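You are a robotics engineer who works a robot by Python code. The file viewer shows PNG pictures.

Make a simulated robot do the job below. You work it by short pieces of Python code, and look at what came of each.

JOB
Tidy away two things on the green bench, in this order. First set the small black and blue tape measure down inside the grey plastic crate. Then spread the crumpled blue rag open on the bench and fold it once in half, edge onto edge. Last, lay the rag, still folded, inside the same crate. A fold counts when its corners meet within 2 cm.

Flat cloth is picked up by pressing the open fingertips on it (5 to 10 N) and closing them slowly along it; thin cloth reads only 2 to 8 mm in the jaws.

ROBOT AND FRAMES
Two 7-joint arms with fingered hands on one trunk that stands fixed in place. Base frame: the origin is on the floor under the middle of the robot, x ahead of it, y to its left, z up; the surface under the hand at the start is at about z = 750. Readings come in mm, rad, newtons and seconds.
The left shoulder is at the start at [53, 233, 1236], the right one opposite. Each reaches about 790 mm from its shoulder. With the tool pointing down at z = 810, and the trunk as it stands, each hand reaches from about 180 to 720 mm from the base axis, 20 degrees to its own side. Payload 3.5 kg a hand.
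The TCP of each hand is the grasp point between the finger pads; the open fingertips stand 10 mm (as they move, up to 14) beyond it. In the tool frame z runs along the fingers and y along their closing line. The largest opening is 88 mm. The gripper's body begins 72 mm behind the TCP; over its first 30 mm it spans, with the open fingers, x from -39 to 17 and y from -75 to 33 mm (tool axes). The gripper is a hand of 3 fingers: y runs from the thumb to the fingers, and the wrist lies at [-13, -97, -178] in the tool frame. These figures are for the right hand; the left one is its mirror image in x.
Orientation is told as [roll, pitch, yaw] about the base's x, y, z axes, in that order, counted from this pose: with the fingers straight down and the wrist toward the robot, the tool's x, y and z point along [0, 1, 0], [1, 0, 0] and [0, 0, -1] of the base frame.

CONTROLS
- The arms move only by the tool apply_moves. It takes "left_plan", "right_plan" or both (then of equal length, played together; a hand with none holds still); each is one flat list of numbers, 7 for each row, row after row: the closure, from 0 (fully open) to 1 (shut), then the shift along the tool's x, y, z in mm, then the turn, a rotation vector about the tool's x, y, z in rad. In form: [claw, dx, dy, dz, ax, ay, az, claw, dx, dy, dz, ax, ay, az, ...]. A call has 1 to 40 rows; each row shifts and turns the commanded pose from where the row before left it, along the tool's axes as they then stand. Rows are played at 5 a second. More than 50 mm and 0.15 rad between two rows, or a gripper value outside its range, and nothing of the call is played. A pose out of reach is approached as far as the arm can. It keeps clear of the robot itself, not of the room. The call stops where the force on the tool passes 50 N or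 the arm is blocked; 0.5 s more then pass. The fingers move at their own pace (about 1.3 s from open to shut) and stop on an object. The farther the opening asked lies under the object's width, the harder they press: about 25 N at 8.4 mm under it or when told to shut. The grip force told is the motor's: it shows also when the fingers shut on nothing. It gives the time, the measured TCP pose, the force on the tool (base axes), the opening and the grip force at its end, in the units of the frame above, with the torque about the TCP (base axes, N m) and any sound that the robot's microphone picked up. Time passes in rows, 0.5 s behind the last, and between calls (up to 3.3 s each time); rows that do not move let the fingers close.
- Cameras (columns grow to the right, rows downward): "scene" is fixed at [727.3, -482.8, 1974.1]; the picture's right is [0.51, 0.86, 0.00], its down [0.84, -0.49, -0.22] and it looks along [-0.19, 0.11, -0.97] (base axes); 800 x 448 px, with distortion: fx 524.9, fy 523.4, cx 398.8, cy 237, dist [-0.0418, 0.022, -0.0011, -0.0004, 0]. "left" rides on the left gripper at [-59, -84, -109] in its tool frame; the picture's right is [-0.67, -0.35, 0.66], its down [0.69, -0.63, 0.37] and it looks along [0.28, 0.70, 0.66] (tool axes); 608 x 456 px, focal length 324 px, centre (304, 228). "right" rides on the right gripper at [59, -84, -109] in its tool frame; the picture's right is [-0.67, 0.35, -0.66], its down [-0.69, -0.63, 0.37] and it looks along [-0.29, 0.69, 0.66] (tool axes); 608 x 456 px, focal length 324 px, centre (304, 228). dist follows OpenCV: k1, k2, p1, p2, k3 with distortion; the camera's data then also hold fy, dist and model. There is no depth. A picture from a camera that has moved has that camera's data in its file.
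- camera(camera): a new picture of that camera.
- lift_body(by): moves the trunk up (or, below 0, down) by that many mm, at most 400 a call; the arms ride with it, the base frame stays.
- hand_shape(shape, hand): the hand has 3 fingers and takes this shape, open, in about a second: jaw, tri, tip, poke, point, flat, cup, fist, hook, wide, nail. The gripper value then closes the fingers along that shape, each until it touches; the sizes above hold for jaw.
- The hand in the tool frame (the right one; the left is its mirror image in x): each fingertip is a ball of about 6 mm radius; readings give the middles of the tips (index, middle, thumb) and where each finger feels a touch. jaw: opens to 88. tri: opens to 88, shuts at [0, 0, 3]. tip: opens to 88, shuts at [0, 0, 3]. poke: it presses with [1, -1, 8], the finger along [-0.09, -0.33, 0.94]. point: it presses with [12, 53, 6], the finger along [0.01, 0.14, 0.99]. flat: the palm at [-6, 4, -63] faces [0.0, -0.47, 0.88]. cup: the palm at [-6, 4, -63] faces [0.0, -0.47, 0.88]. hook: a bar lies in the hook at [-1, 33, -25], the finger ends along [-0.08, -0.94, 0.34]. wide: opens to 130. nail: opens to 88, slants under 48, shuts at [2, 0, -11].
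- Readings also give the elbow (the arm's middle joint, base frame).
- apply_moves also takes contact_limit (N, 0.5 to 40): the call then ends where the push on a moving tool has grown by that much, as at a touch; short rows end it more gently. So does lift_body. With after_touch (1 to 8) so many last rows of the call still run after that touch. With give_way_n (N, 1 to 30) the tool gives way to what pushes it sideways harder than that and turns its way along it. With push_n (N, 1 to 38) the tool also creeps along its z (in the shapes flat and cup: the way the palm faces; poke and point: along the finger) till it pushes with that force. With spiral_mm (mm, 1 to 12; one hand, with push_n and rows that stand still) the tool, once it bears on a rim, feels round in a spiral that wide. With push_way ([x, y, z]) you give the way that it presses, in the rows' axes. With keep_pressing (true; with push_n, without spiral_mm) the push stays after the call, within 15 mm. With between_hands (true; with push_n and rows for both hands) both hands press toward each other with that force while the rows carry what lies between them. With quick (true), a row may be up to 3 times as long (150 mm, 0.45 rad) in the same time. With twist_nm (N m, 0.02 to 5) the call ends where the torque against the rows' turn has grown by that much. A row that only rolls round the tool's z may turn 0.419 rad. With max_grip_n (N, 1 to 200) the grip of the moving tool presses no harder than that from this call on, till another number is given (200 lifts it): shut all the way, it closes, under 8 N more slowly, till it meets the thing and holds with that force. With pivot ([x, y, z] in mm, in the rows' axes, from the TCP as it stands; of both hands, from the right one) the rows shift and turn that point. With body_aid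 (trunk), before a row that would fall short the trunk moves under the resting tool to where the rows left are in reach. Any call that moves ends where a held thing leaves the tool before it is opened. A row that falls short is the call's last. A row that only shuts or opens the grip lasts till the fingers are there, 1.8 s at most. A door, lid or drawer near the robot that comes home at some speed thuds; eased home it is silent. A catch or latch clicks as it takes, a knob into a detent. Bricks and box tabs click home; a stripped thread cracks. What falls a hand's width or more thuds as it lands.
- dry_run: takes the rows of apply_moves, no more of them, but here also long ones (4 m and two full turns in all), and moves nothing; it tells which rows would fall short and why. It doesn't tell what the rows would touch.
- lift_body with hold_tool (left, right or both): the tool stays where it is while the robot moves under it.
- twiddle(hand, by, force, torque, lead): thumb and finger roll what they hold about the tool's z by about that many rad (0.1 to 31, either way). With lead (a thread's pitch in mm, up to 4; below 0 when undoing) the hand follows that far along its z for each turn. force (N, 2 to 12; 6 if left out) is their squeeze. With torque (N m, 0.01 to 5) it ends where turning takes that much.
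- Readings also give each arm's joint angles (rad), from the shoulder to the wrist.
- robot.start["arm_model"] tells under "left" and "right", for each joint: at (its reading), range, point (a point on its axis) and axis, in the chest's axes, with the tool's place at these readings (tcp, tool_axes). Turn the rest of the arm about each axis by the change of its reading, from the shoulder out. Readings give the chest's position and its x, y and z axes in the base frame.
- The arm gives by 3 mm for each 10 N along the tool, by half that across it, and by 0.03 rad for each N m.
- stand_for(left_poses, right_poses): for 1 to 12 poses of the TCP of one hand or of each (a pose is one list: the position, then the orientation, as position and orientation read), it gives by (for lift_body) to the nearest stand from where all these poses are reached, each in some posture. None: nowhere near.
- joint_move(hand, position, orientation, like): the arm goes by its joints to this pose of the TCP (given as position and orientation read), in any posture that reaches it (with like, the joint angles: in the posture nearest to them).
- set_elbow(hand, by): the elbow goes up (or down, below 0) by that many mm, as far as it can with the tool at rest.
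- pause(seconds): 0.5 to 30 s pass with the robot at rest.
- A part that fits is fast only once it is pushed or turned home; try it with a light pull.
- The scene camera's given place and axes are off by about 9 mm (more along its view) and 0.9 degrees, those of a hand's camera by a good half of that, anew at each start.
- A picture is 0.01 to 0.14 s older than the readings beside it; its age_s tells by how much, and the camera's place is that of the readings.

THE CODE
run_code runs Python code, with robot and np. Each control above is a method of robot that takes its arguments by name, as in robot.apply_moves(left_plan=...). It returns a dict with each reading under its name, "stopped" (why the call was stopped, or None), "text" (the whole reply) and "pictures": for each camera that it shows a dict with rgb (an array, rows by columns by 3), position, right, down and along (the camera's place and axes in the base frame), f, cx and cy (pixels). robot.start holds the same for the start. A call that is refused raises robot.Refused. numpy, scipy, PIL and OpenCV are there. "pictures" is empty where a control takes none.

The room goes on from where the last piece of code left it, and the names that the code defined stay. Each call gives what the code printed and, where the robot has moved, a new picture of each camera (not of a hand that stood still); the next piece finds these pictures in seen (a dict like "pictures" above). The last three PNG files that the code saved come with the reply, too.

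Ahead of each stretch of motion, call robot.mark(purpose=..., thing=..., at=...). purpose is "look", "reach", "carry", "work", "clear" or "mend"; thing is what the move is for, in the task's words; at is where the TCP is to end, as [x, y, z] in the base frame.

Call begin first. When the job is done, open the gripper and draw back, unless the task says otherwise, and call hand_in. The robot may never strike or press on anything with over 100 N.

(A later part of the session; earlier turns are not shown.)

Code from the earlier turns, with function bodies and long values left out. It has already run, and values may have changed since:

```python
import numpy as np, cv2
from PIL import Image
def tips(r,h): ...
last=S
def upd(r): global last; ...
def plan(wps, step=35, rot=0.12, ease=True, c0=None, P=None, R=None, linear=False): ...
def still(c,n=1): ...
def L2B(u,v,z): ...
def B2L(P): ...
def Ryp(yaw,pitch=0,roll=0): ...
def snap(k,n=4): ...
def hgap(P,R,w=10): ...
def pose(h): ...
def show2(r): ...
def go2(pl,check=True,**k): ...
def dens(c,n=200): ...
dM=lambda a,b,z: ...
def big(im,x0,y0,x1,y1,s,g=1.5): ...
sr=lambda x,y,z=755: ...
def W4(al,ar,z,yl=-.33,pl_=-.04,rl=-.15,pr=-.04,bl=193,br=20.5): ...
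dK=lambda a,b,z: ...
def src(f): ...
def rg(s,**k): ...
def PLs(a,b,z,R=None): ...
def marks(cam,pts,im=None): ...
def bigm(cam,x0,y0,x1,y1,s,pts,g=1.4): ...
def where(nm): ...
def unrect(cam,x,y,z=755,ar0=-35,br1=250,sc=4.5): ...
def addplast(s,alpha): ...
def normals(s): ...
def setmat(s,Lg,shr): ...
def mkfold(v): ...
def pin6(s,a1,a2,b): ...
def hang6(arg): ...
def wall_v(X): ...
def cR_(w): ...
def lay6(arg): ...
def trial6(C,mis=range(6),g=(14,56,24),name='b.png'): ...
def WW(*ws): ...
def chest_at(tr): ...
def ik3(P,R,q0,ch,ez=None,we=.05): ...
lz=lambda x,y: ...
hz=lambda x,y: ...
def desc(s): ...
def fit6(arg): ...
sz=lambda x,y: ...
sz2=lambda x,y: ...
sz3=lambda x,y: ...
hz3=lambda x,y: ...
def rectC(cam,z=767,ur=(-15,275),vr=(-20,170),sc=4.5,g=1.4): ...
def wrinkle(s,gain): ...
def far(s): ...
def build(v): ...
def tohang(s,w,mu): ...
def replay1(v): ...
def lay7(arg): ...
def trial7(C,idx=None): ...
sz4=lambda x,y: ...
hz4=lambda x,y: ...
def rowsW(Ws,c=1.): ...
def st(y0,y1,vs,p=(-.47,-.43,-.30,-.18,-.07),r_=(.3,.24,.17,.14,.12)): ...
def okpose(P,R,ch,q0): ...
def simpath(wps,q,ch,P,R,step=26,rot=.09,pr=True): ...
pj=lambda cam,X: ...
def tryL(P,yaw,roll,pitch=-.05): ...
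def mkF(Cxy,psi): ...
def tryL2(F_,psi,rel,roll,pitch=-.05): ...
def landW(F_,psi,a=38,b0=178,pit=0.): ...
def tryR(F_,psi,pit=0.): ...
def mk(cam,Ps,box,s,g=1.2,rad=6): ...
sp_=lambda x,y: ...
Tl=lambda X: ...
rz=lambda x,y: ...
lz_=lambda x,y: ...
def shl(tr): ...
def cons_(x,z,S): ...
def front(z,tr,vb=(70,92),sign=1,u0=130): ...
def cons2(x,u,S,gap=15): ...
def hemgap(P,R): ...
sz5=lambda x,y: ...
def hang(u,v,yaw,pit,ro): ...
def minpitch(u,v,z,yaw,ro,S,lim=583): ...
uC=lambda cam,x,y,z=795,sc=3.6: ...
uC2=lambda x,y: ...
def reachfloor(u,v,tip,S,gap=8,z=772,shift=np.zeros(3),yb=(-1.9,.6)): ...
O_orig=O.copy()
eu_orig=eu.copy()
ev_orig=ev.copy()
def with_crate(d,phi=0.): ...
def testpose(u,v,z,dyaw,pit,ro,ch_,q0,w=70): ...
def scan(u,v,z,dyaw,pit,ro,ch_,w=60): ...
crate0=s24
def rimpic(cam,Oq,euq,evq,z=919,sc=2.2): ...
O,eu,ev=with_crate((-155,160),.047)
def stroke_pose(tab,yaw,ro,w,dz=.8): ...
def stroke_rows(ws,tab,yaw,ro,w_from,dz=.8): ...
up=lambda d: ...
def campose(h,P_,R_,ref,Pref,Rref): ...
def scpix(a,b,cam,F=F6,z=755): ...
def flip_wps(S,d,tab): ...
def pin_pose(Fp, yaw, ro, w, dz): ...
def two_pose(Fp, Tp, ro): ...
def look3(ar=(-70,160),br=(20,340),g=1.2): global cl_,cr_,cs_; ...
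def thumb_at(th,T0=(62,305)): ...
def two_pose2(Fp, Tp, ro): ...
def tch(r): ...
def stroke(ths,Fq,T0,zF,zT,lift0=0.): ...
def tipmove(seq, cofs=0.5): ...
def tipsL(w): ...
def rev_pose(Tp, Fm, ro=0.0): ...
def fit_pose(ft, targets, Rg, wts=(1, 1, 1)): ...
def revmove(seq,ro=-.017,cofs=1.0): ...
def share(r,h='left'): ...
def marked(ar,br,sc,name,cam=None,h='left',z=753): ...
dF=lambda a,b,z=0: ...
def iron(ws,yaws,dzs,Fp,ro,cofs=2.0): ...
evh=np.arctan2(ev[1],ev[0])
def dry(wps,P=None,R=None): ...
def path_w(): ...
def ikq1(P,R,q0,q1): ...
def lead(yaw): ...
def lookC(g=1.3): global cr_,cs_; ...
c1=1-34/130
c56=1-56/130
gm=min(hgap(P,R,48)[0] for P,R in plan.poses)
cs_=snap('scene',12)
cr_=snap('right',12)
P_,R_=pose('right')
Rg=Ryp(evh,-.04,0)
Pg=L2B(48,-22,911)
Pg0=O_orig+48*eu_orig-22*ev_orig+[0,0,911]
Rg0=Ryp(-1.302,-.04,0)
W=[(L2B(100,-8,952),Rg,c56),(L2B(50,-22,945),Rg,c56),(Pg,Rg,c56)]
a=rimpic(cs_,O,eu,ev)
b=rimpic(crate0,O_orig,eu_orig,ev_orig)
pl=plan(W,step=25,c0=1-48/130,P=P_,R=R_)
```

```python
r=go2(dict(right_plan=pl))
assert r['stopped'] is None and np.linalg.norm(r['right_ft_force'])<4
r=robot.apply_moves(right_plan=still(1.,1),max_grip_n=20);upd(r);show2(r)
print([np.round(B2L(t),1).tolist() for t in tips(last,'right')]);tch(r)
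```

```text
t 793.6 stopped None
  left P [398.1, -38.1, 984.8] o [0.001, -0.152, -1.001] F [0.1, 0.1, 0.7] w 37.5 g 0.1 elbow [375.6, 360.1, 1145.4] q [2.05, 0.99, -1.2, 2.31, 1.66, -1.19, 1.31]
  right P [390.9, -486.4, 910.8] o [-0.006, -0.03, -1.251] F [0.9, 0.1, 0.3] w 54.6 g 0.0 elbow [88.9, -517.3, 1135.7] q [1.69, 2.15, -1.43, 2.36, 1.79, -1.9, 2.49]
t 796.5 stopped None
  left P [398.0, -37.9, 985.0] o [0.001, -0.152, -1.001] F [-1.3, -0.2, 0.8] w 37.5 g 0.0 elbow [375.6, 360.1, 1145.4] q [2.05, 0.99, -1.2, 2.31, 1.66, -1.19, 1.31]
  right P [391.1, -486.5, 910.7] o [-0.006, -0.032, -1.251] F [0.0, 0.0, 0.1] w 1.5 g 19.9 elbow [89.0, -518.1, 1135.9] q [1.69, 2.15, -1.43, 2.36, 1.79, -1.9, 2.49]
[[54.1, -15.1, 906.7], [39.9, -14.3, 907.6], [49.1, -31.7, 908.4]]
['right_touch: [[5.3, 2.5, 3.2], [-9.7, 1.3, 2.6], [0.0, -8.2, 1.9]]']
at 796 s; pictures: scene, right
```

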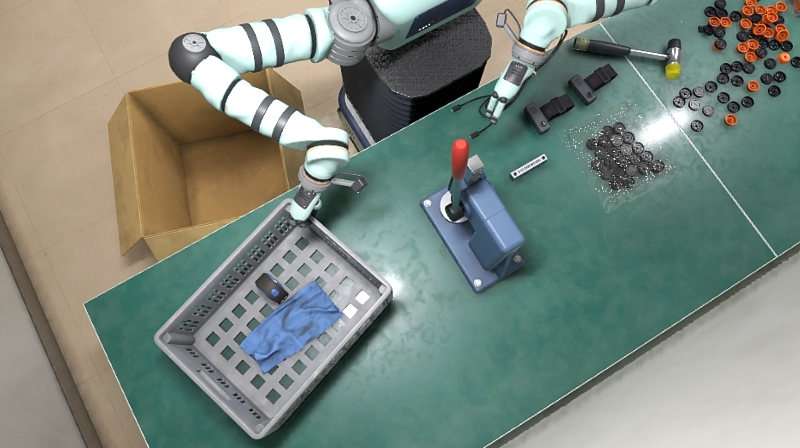

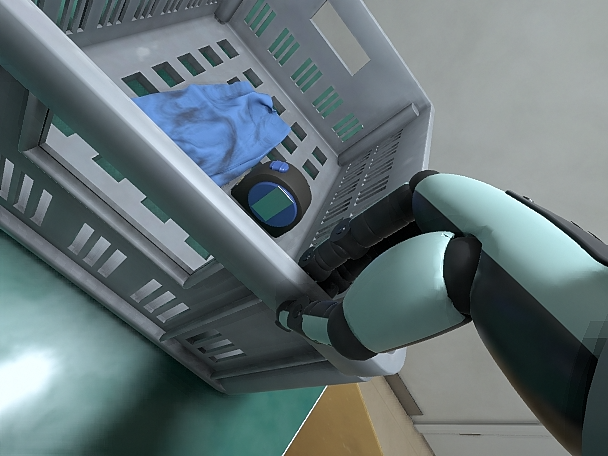

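```python
robot.mark(purpose='carry',thing='grey plastic crate',at=[float(x) for x in Pg0])
P_,R_=pose('right');P1=P_+(Pg0-Pg)*.6;P1[2]=P_[2]
pl=plan([(P1,Ryp(-1.251-.028,-.032,-.006),1)],step=9,P=P_,R=R_)
r=go2(dict(right_plan=pl))
cs_=snap('scene',6)
Oq,euq,evq=with_crate((-155*.4,160*.4),.047*.4)
Image.fromarray(rimpic(cs_,Oq,euq,evq).clip(0,255).astype('u1')).save('a.png')
```

```text
t 800.2 stopped None
  left P [397.9, -37.9, 984.9] o [-0.001, -0.152, -1.001] F [0.7, -0.3, -0.2] w 37.5 g 0.1 elbow [375.6, 360.1, 1145.4] q [2.05, 0.99, -1.2, 2.31, 1.66, -1.19, 1.31]
  right P [482.8, -582.4, 910.8] o [-0.001, -0.036, -1.283] F [-3.1, 1.3, 0.2] w 0.9 g 20.2 elbow [154.0, -520.8, 1124.0] q [1.63, 1.94, -1.45, 1.81, 1.66, -1.68, 2.13]
at 800 s; pictures: scene, right, a.png
```

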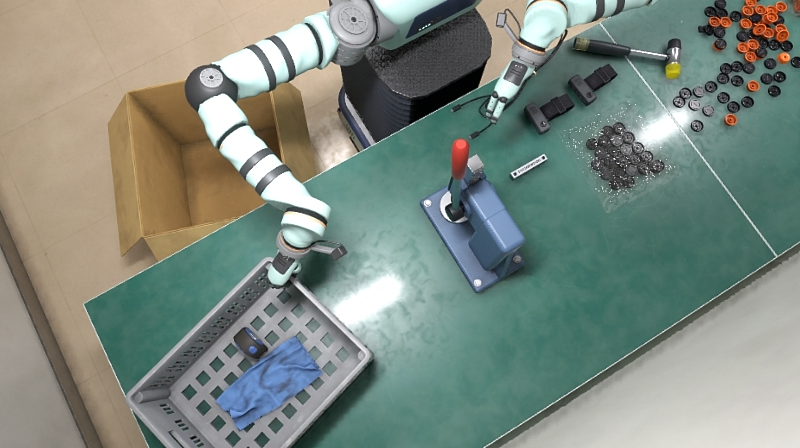

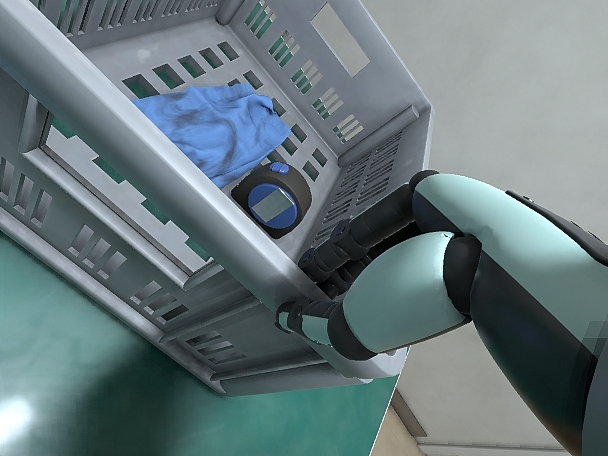

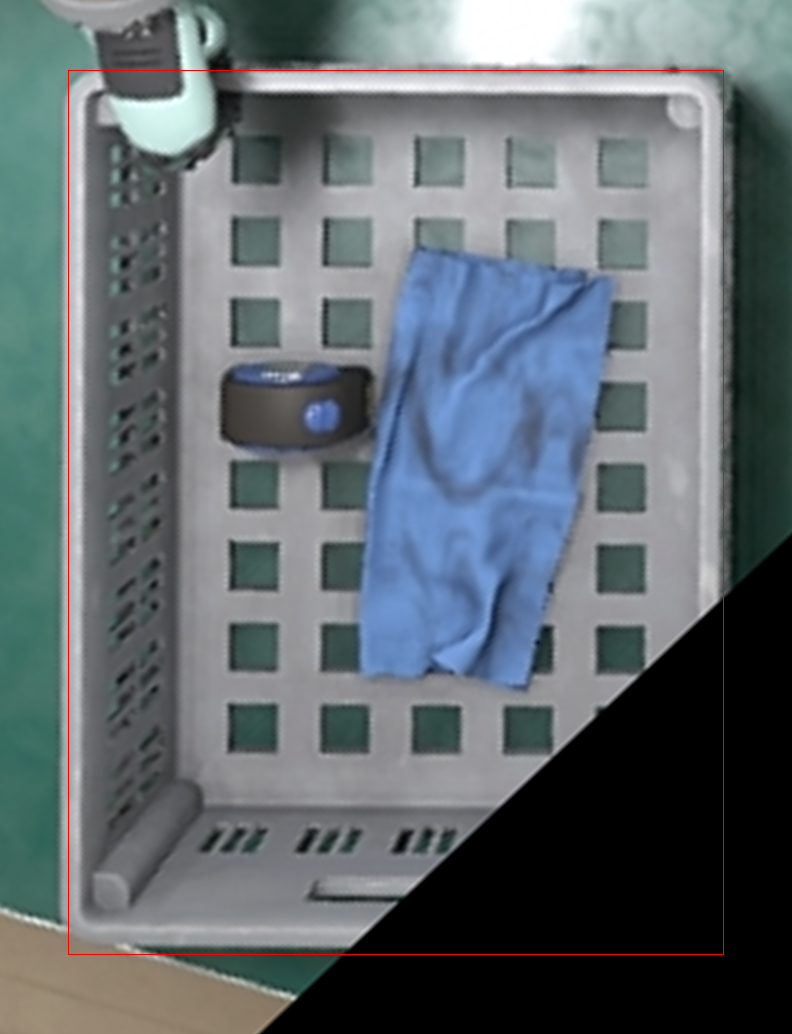

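```python
P_,R_=pose('right');P1=np.array([544.0,-644.5,P_[2]])
pl=plan([(P1,Ryp(-1.292,-.036,-.001),1)],step=9,P=P_,R=R_)
r=go2(dict(right_plan=pl))
cs_=snap('scene',8)
a=rimpic(cs_,O_orig,eu_orig,ev_orig);b=rimpic(robot.start['pictures']['scene'] if False else crate0,O_orig,eu_orig,ev_orig)
Image.fromarray(np.hstack([a,b]).clip(0,255).astype('u1')).save('a.png')
s0=np.array(robot.start['pictures']['scene']['rgb']).astype('f4');s1=np.array(cs_['rgb']).astype('f4')
Image.fromarray(np.vstack([s0,s1]).clip(0,255).astype('u1')).resize((1200,1344),Image.LANCZOS).save('b.png')
```

```text
t 802.7 stopped None
  left P [397.9, -37.9, 984.9] o [-0.001, -0.152, -1.001] F [-0.2, -0.3, -0.1] w 37.5 g 0.0 elbow [374.1, 359.6, 1150.6] q [2.04, 0.98, -1.2, 2.31, 1.64, -1.19, 1.31]
  right P [544.2, -644.6, 910.6] o [-0.001, -0.033, -1.286] F [-3.0, 1.6, -1.2] w 0.5 g 19.9 elbow [214.8, -509.7, 1111.4] q [1.63, 1.72, -1.47, 1.34, 1.63, -1.53, 1.84]
at 803 s; pictures: scene, right, a.png, b.png
```

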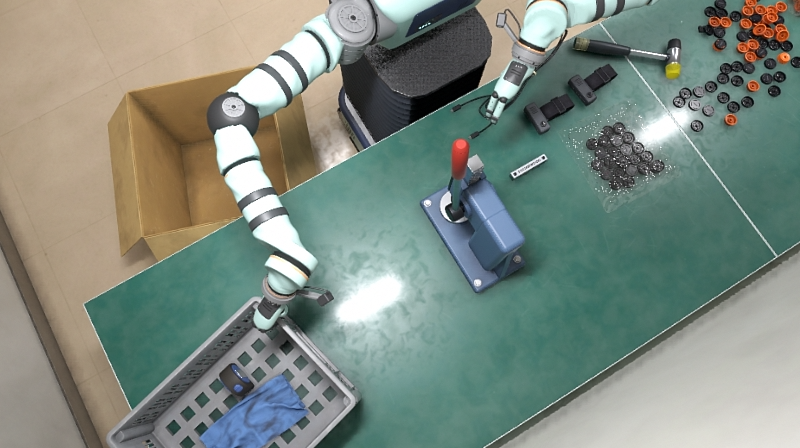

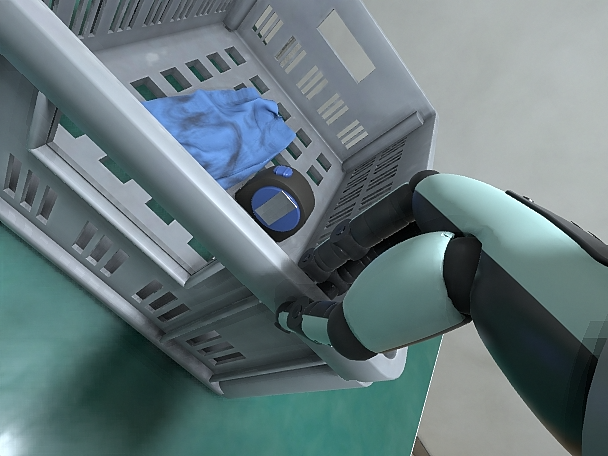

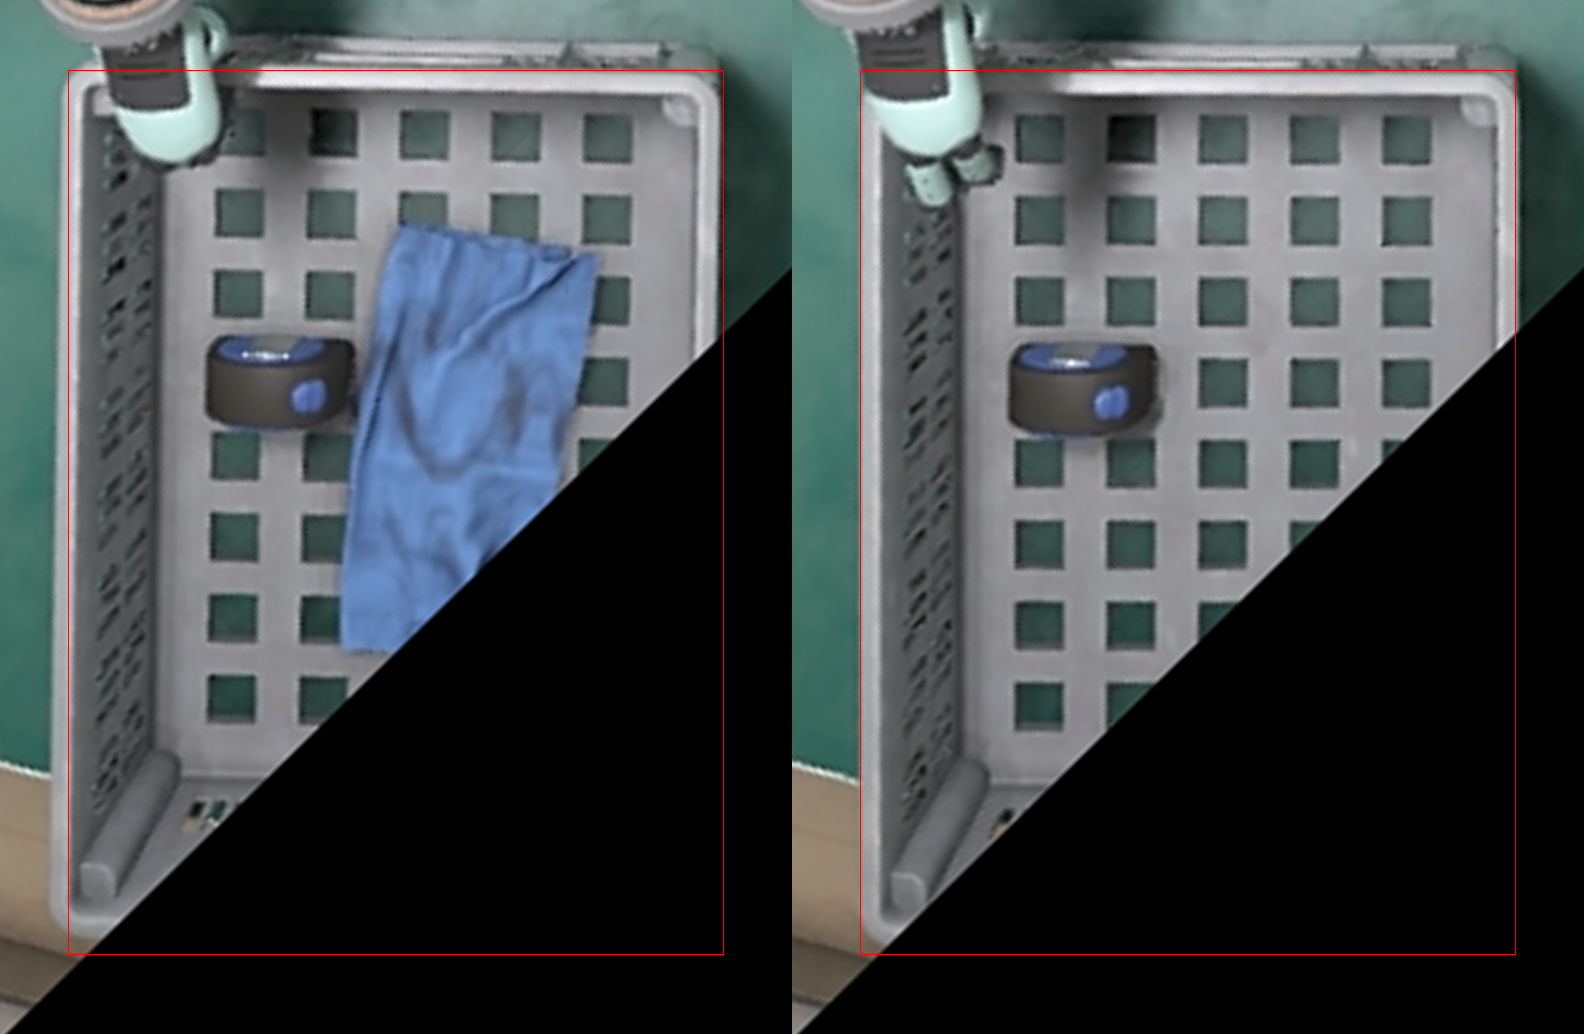

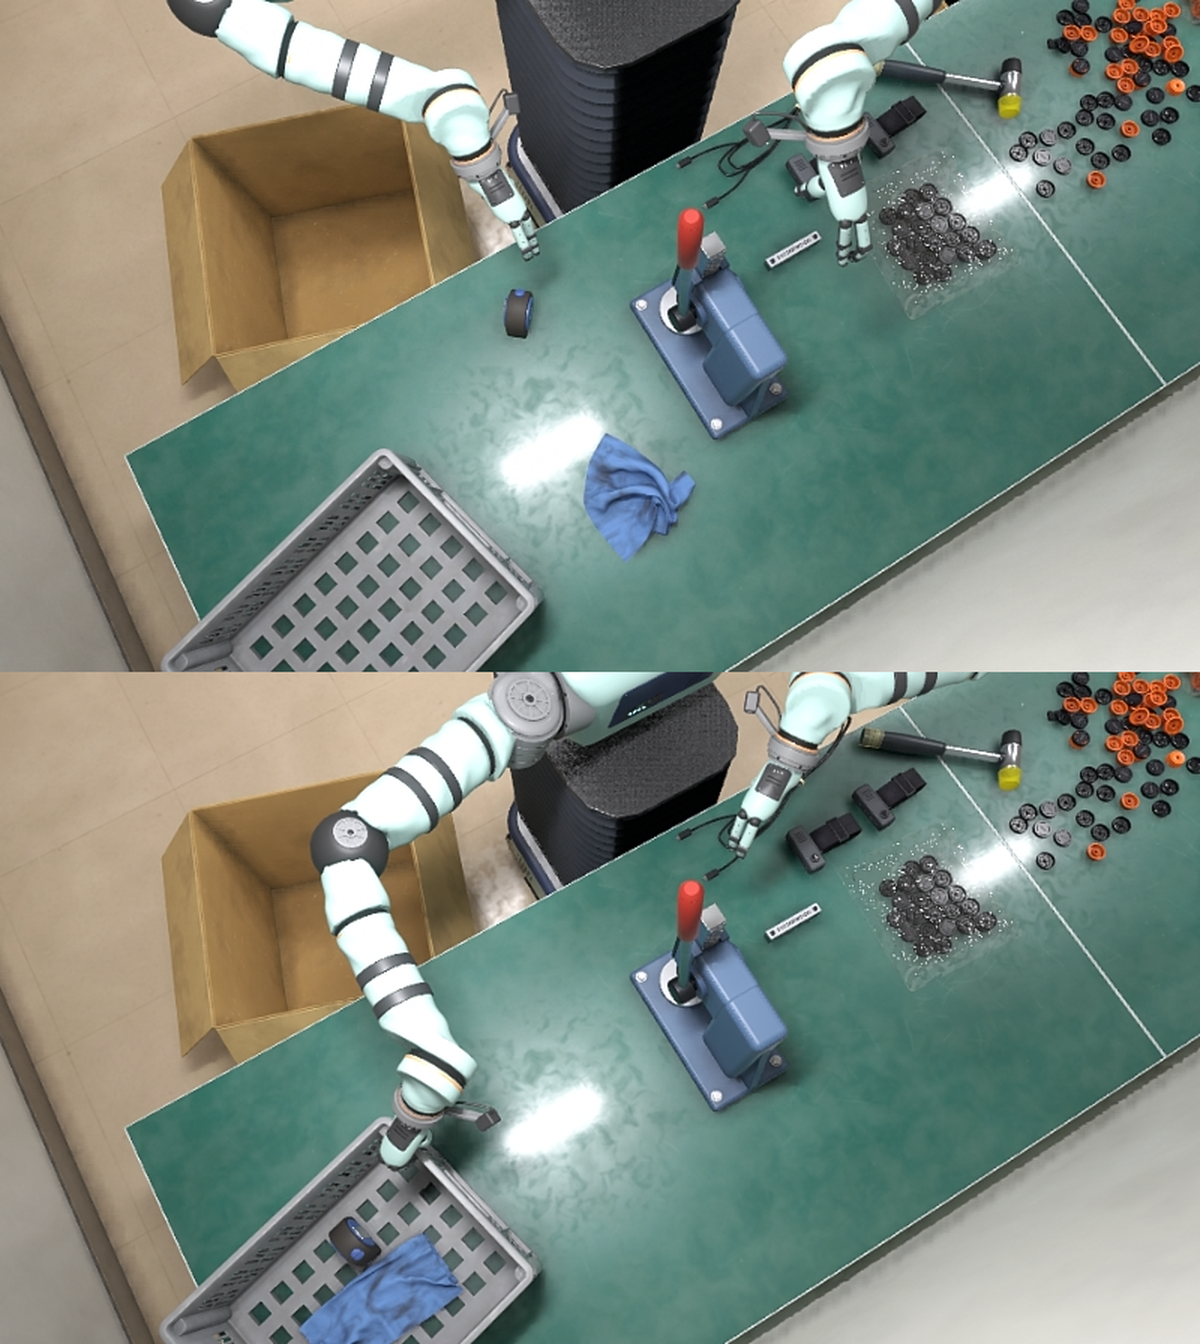

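```python
O,eu,ev=O_orig.copy(),eu_orig.copy(),ev_orig.copy()
P_,R_=pose('right');Pe=L2B(75,-45,1075)
robot.mark(purpose='clear',thing='grey plastic crate',at=[float(x) for x in Pe])
rows=still(1-30/130,1)
pl=plan([(P_+[0,0,40],R_,1-50/130),(Pe,Ryp(-1.2,-.1,0),1-90/130)],step=28,c0=1-40/130,P=P_,R=R_)
r=go2(dict(right_plan=rows+pl))
cs_=snap('scene',12);cr_=snap('right',12)
Image.fromarray(np.hstack([rectC(cs_,769,(160,250),(50,125),8,1.1),rectC(cr_,769,(160,250),(50,125),8,1.15)])).save('b.png')
Image.fromarray(rectC(cr_,769,(0,280),(40,340),3.8,1.1)).save('c.png')
Image.fromarray(np.hstack([rimpic(cs_,O,eu,ev),rimpic(crate0,O,eu,ev)]).clip(0,255).astype('u1')).save('a.png')
```

```text
t 806.4 stopped None
  left P [398.2, -38.0, 984.8] o [0.002, -0.152, -1.002] F [0.0, -0.6, -0.3] w 37.5 g 0.0 elbow [375.5, 360.0, 1148.7] q [2.04, 0.99, -1.2, 2.31, 1.65, -1.19, 1.31]
  right P [565.1, -616.1, 1075.1] o [-0.003, -0.099, -1.205] F [0.1, 0.3, 0.2] w 90.7 g 0.1 elbow [240.5, -491.1, 1144.0] q [1.99, 1.63, -1.36, 1.19, 1.72, -1.96, 1.74]
at 806 s; pictures: scene, right, b.png, c.png, a.png
```

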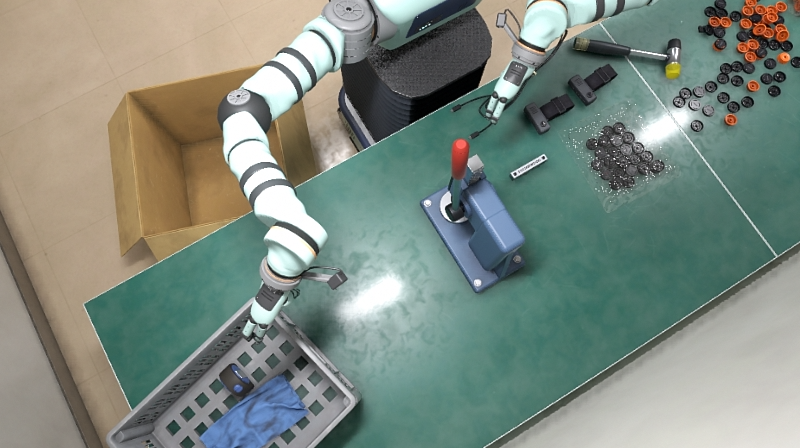

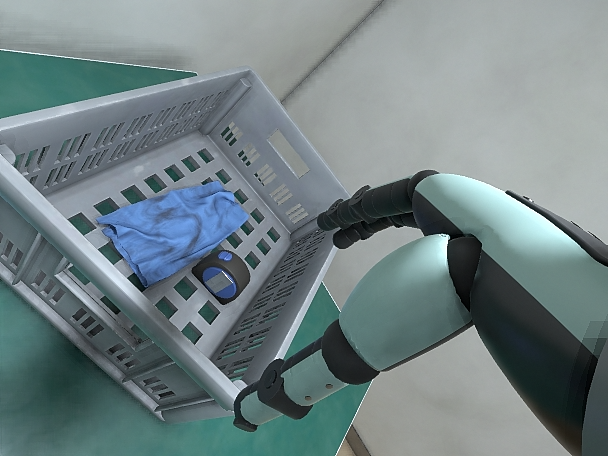

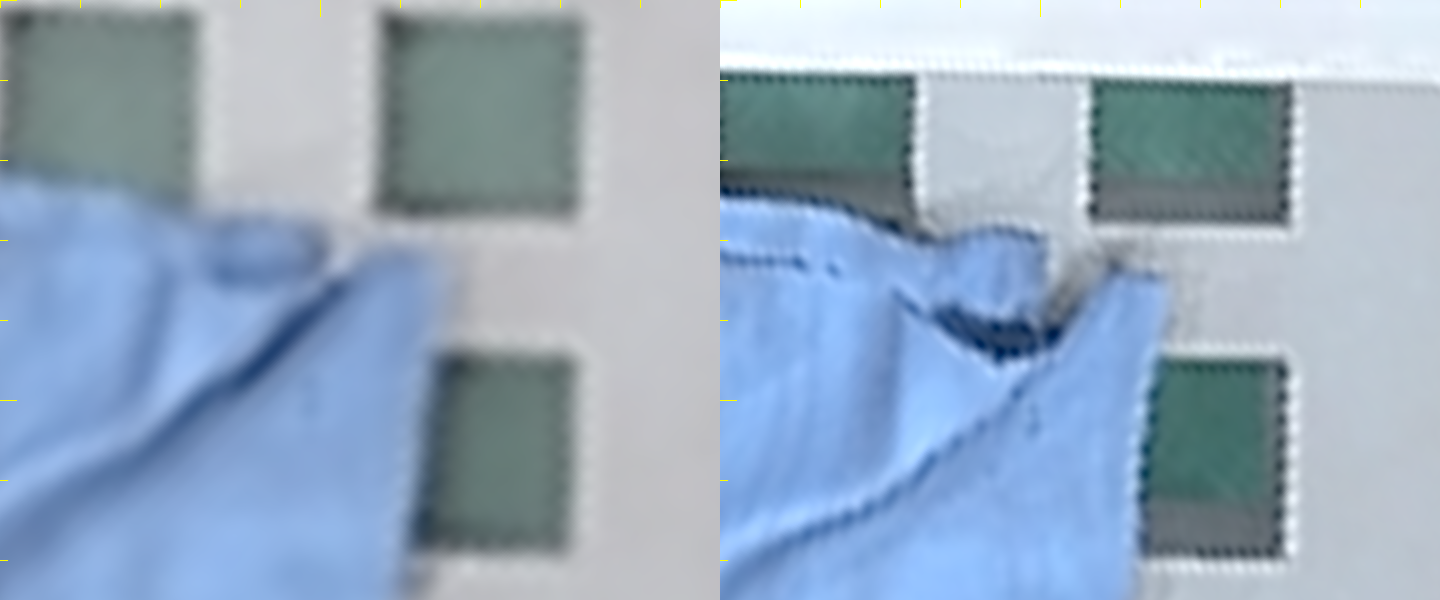

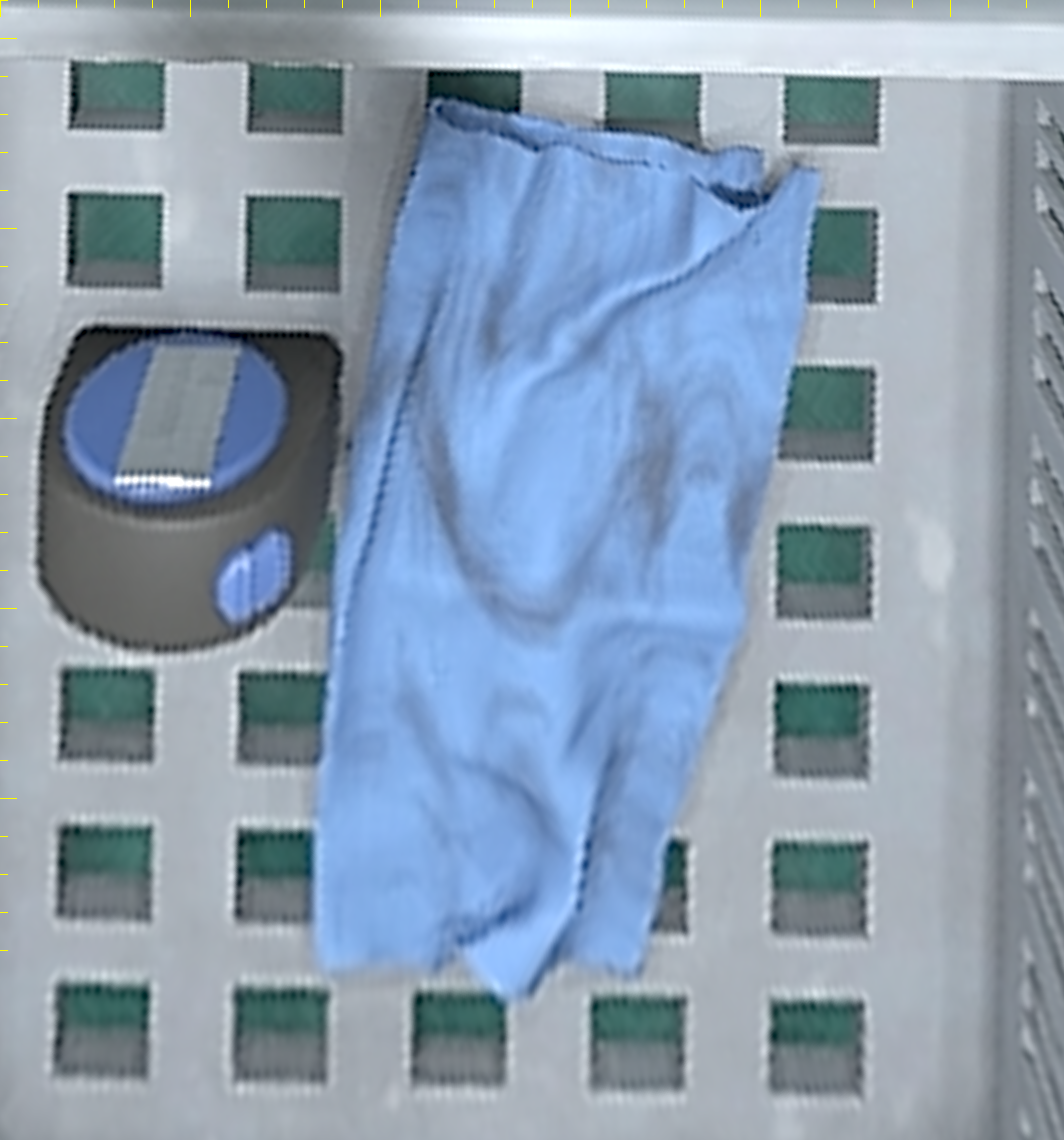

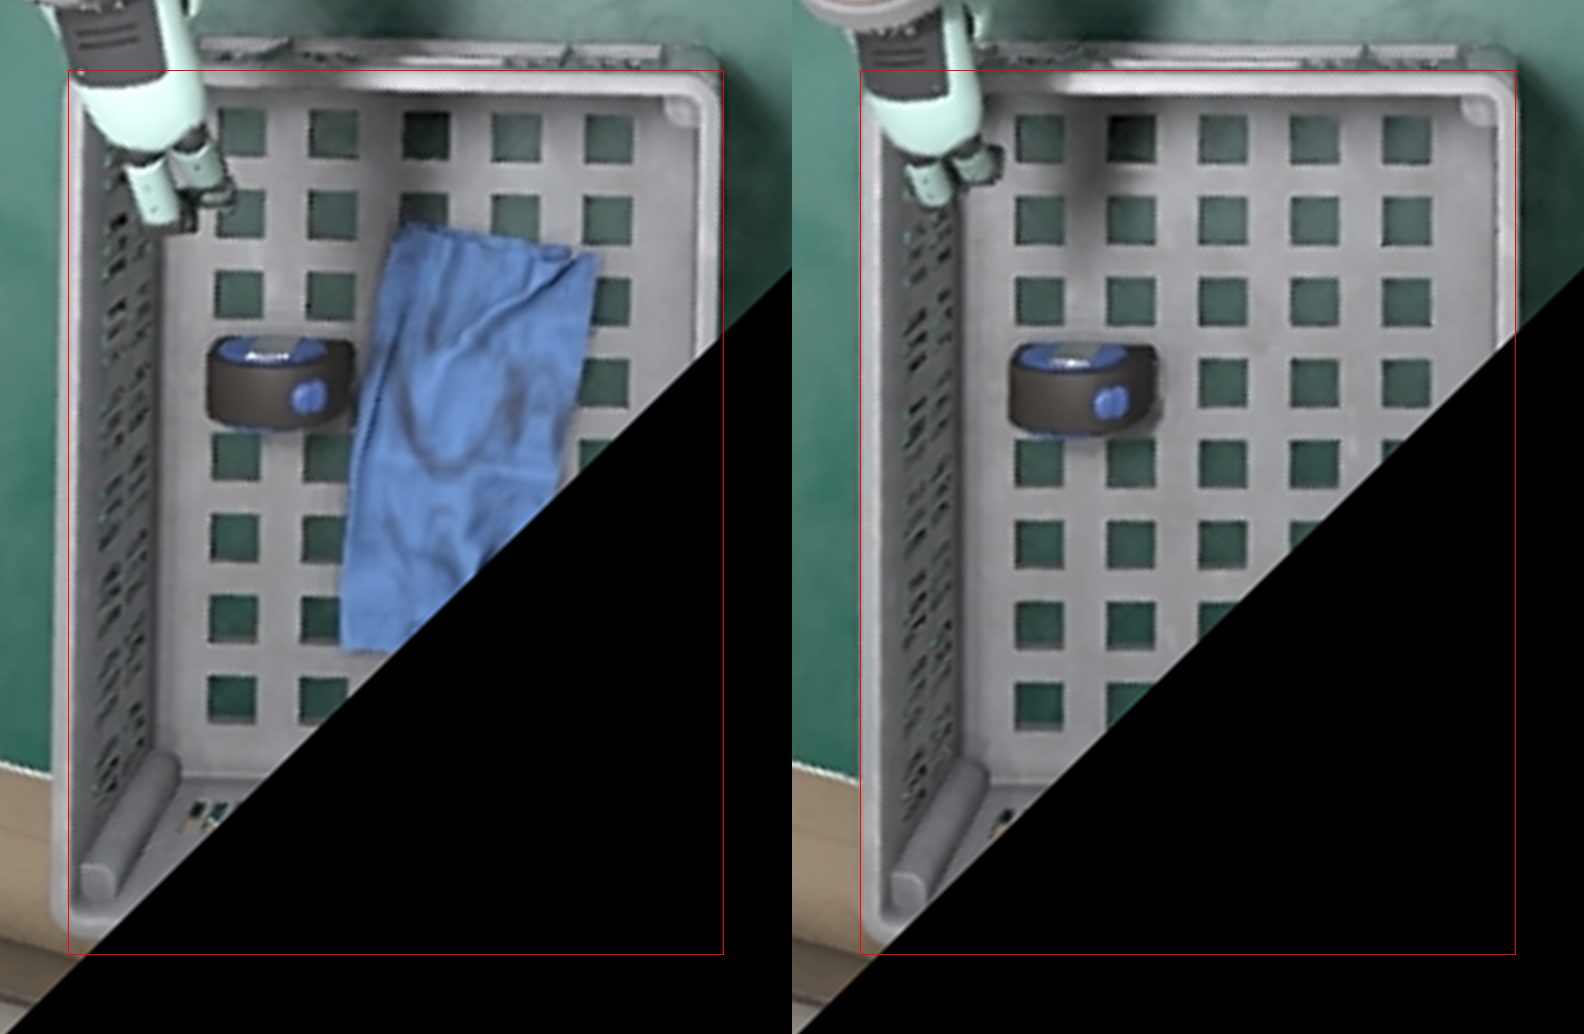

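Request:
hand_in()

```text
Handed in.
```

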